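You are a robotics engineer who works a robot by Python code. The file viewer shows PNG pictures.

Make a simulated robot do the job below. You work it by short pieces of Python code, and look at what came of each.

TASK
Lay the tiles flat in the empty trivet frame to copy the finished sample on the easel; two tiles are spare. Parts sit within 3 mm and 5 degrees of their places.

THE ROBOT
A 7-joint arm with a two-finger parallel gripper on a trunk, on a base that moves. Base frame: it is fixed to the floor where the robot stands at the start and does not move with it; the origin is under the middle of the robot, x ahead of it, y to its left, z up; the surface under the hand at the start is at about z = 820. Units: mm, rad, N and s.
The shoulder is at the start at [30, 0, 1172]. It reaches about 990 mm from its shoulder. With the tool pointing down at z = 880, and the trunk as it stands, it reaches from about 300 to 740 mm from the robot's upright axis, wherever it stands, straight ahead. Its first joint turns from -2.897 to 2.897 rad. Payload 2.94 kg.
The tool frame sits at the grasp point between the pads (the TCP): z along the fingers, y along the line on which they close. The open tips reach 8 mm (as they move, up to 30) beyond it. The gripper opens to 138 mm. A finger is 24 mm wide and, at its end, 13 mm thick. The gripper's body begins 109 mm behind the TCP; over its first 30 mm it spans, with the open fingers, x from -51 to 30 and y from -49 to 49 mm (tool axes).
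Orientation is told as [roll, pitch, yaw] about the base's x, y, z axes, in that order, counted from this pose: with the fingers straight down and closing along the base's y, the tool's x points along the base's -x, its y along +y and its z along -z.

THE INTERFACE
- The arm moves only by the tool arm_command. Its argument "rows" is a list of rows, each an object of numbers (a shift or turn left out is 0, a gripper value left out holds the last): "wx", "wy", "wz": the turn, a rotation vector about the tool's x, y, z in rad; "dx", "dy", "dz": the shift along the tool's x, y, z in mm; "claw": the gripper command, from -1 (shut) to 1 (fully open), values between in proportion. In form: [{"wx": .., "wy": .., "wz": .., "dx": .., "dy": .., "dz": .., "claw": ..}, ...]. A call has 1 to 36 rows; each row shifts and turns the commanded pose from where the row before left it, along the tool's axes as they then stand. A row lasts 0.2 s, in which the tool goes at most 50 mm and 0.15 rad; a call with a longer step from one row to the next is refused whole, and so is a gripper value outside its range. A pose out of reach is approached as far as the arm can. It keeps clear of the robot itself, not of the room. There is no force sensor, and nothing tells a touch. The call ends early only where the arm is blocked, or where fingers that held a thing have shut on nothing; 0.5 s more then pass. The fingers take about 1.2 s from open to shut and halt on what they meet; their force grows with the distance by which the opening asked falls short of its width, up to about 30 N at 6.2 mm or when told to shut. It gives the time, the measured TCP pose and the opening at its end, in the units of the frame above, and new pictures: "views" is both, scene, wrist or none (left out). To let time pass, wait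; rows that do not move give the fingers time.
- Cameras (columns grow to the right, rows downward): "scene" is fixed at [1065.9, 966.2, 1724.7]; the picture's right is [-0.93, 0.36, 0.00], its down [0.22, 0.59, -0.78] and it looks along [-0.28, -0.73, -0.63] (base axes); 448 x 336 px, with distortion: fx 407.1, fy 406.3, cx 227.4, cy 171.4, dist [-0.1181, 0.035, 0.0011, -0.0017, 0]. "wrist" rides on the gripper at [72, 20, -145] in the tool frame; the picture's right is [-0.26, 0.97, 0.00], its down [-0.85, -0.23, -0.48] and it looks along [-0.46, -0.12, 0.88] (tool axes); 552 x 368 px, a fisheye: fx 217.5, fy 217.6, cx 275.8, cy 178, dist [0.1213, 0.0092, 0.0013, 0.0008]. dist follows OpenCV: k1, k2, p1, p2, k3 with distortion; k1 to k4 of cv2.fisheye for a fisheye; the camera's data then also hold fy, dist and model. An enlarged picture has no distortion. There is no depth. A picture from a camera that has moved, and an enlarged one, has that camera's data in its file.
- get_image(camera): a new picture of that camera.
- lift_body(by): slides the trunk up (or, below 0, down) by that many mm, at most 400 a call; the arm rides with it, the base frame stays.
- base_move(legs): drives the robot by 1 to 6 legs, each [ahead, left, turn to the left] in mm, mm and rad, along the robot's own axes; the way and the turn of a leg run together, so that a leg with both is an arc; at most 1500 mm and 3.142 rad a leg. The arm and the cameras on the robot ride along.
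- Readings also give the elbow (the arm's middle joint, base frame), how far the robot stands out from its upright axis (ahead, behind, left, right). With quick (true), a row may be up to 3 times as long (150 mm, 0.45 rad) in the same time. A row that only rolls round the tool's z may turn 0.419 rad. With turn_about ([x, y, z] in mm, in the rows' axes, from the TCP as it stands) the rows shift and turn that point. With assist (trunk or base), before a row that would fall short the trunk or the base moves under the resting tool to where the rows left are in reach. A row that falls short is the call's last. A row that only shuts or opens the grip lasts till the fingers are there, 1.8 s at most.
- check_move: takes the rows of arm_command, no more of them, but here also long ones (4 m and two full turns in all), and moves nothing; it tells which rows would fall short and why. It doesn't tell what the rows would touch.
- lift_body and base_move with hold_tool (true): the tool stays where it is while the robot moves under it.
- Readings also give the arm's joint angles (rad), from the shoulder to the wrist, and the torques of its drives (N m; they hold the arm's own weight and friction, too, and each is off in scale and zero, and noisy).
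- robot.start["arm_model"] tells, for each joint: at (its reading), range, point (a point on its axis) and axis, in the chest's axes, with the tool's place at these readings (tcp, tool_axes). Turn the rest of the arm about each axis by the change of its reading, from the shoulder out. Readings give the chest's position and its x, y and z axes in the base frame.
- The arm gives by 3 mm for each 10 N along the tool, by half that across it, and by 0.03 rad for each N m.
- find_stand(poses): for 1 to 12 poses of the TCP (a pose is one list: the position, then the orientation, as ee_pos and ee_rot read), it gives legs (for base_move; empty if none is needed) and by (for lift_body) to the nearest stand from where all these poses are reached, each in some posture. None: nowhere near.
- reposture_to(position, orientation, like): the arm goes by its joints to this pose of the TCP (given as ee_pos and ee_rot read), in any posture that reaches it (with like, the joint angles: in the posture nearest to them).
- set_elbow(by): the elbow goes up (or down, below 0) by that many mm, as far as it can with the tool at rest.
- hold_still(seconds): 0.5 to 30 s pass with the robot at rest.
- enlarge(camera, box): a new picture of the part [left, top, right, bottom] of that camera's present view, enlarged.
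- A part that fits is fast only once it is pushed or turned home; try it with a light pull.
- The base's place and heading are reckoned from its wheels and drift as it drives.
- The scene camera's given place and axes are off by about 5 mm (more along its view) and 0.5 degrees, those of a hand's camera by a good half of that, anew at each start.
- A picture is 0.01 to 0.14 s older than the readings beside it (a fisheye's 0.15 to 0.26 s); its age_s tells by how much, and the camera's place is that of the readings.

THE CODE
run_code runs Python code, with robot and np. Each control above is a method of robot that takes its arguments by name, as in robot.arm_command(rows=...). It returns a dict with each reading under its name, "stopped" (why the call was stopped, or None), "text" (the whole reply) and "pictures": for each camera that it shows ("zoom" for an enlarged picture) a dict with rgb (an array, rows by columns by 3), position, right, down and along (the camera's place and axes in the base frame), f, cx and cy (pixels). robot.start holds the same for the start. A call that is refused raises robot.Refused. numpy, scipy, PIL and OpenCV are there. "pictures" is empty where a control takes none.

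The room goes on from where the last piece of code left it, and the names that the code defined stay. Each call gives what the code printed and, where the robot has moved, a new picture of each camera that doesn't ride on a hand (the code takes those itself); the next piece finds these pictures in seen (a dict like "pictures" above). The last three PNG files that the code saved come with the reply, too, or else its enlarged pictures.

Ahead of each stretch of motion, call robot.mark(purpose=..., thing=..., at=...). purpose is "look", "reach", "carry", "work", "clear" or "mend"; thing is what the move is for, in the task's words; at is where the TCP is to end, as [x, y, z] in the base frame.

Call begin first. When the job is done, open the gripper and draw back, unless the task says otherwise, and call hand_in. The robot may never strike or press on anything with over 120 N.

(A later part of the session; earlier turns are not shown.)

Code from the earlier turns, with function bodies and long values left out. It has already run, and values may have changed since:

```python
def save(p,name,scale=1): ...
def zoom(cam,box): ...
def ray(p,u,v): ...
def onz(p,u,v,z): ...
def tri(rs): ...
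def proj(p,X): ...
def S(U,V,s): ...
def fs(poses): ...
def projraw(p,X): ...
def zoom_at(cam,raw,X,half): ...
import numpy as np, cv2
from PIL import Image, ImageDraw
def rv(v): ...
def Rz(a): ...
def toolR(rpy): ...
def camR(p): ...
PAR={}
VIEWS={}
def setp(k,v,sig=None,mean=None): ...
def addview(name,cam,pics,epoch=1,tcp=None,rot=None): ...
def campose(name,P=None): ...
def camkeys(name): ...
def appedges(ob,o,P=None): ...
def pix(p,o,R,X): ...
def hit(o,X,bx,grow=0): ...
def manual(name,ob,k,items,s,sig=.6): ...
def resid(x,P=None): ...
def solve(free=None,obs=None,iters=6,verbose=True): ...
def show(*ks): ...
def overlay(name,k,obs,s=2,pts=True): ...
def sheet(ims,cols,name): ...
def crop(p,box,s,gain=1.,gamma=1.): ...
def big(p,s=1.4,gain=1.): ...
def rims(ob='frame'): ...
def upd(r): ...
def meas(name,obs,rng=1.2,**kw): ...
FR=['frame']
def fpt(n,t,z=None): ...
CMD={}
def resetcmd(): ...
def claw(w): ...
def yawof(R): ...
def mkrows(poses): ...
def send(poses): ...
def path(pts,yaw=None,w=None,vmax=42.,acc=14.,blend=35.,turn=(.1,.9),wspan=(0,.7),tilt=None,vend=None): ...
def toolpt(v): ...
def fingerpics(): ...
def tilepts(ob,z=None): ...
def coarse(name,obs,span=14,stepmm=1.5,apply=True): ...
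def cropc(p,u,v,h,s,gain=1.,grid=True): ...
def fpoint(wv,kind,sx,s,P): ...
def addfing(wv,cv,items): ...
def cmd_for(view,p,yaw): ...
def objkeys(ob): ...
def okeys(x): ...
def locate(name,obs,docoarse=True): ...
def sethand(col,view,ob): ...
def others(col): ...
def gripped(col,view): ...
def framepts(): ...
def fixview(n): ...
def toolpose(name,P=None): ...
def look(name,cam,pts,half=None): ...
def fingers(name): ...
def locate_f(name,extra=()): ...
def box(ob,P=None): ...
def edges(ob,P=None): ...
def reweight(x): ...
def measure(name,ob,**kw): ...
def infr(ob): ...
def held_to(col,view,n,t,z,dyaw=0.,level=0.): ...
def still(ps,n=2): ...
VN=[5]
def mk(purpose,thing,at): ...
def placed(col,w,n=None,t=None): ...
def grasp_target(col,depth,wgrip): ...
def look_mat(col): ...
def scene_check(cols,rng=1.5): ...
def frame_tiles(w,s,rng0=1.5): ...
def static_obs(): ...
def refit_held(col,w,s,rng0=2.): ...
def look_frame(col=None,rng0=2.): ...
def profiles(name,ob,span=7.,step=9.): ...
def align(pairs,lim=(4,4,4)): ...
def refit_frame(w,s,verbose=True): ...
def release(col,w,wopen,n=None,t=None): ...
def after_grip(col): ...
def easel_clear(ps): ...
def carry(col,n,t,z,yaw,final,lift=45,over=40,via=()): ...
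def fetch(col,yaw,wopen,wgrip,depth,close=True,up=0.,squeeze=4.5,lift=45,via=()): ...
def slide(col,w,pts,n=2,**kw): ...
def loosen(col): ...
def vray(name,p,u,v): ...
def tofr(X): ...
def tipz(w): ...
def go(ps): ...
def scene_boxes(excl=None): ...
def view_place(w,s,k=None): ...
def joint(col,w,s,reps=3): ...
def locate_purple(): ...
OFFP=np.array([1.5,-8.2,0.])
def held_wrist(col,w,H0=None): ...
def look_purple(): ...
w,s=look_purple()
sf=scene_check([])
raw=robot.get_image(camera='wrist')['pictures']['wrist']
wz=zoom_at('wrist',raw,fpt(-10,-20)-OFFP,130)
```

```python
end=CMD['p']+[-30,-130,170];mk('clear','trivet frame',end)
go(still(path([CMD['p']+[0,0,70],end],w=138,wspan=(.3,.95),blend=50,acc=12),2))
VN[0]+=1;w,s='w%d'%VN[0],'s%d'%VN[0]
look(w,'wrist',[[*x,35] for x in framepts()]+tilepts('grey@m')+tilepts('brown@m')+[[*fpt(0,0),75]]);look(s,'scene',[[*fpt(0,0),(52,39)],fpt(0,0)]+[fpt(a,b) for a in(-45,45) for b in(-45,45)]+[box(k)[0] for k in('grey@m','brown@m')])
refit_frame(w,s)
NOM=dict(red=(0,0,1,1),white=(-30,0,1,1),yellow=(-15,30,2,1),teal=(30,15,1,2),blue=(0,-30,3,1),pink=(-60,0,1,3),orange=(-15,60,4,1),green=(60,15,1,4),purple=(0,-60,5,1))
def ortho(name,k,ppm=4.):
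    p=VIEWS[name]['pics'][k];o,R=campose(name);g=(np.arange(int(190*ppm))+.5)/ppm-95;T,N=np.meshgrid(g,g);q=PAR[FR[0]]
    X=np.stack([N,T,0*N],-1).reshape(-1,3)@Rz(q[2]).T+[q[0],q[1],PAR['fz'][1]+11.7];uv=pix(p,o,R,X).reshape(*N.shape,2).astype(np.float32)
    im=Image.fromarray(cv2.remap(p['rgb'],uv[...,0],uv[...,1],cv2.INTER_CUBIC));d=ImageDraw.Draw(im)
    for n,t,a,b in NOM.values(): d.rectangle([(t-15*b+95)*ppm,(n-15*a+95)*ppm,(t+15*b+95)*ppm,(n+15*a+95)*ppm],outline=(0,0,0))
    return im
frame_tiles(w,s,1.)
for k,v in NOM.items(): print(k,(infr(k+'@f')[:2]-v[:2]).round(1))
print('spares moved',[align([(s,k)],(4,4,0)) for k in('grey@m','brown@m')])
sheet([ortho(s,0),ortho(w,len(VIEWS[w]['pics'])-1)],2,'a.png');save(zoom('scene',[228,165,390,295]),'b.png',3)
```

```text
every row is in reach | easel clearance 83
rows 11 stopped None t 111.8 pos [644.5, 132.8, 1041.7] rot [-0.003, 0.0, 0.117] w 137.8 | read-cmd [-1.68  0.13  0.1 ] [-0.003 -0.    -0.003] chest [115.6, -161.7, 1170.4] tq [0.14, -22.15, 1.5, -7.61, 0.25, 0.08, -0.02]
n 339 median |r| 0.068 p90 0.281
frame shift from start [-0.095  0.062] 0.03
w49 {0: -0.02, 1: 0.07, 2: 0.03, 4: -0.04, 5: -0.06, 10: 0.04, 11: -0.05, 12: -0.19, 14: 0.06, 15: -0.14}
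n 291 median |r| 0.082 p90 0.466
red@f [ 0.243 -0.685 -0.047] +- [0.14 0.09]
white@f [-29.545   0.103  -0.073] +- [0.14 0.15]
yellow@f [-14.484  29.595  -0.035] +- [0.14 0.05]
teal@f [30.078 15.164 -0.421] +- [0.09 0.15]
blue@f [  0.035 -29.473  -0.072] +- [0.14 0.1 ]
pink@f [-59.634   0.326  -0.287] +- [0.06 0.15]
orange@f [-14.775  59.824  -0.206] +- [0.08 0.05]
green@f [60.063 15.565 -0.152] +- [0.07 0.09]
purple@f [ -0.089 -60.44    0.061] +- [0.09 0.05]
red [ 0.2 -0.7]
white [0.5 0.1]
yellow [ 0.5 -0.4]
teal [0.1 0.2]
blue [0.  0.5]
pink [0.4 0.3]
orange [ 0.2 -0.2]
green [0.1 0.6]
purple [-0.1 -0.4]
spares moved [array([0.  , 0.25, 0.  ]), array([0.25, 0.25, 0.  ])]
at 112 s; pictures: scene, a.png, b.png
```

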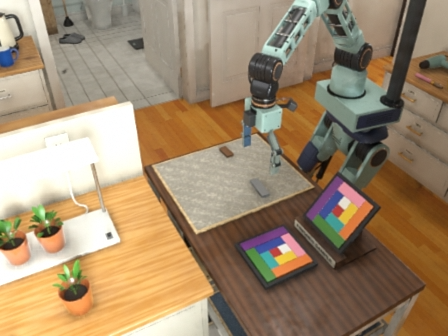

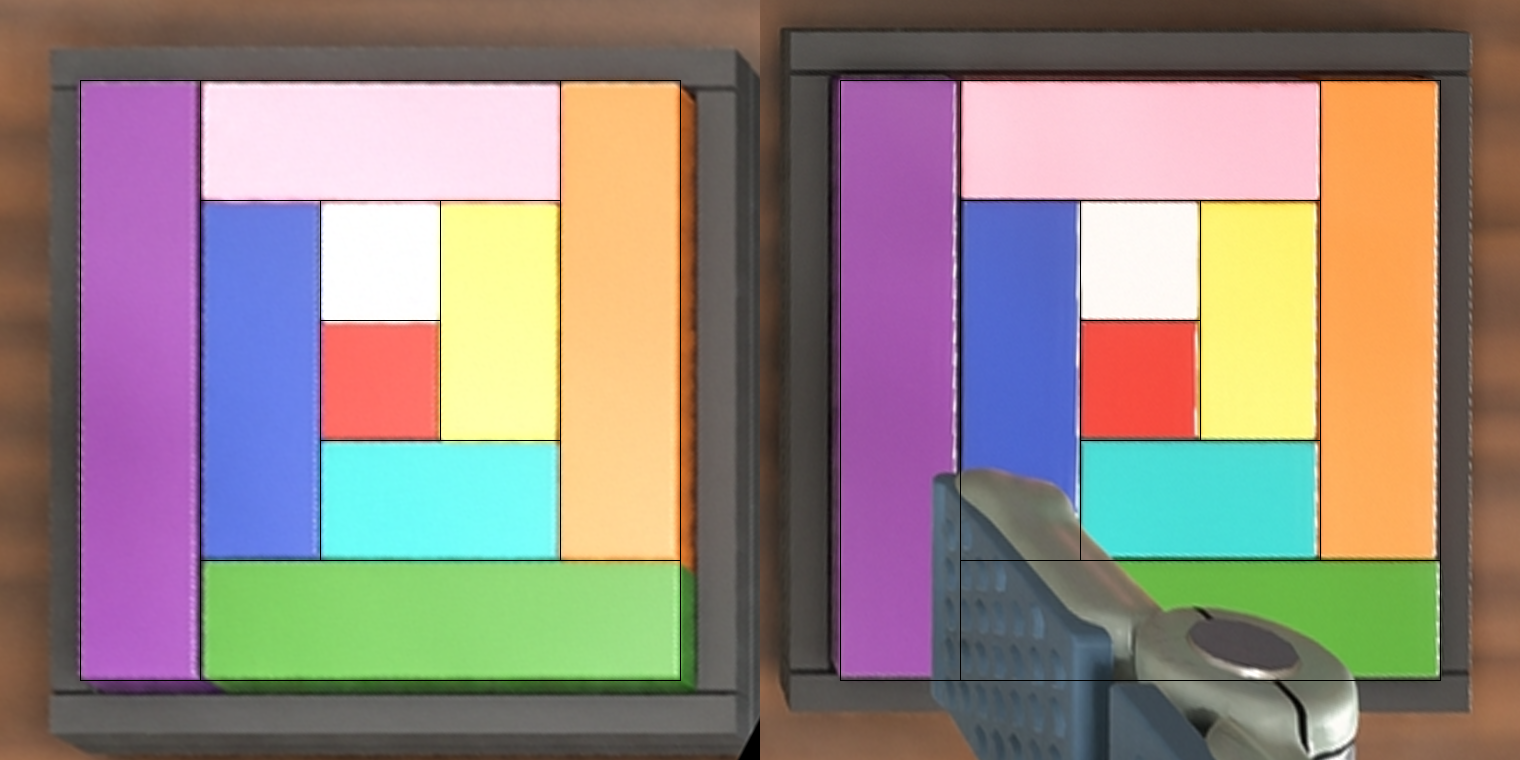

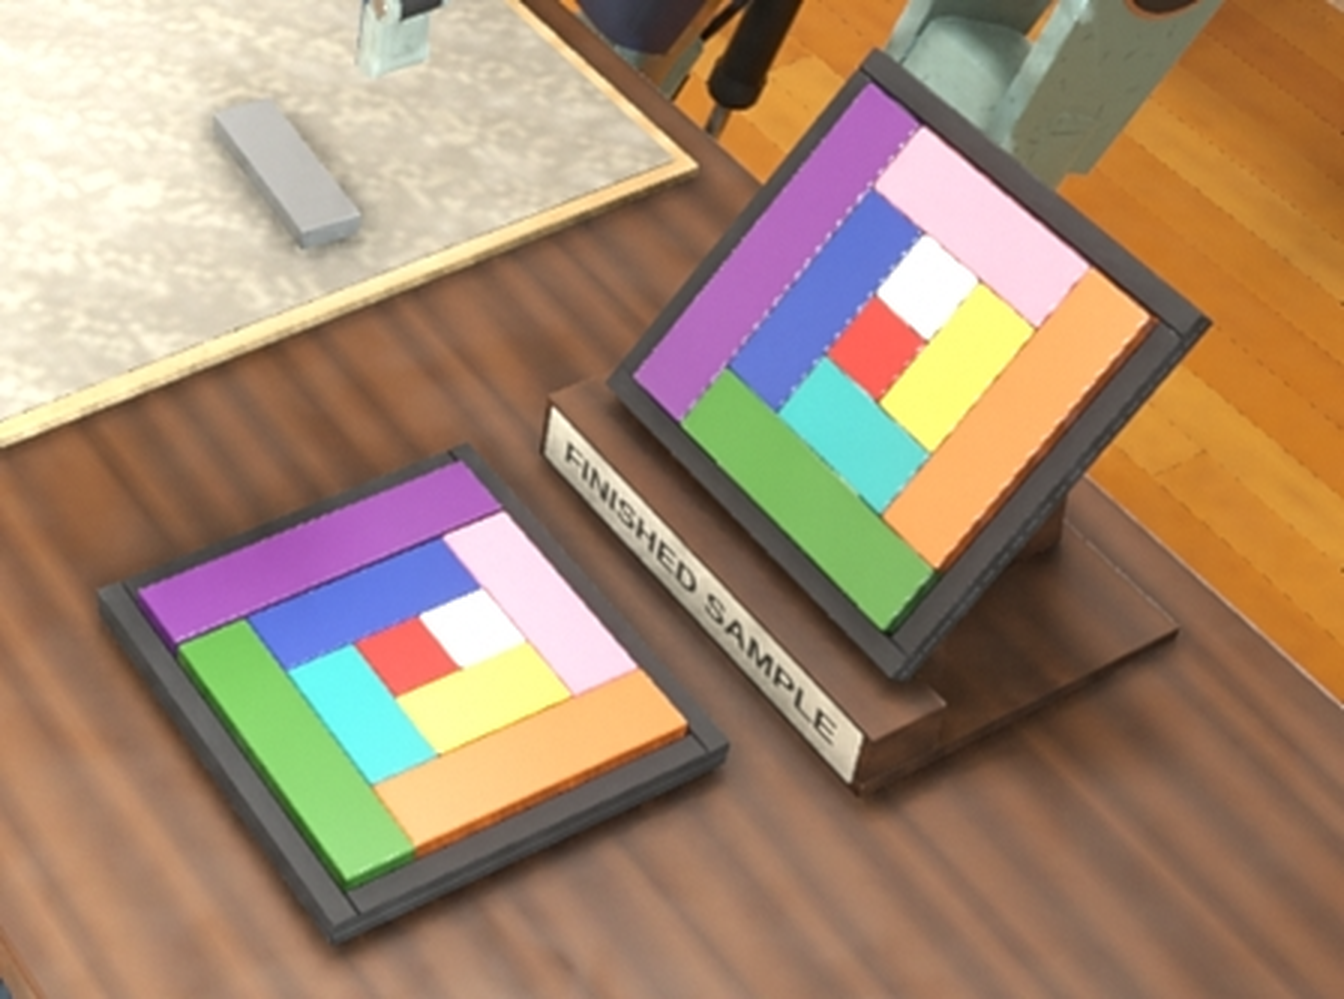

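Request:
hand_in()

```text
Handed in.
```

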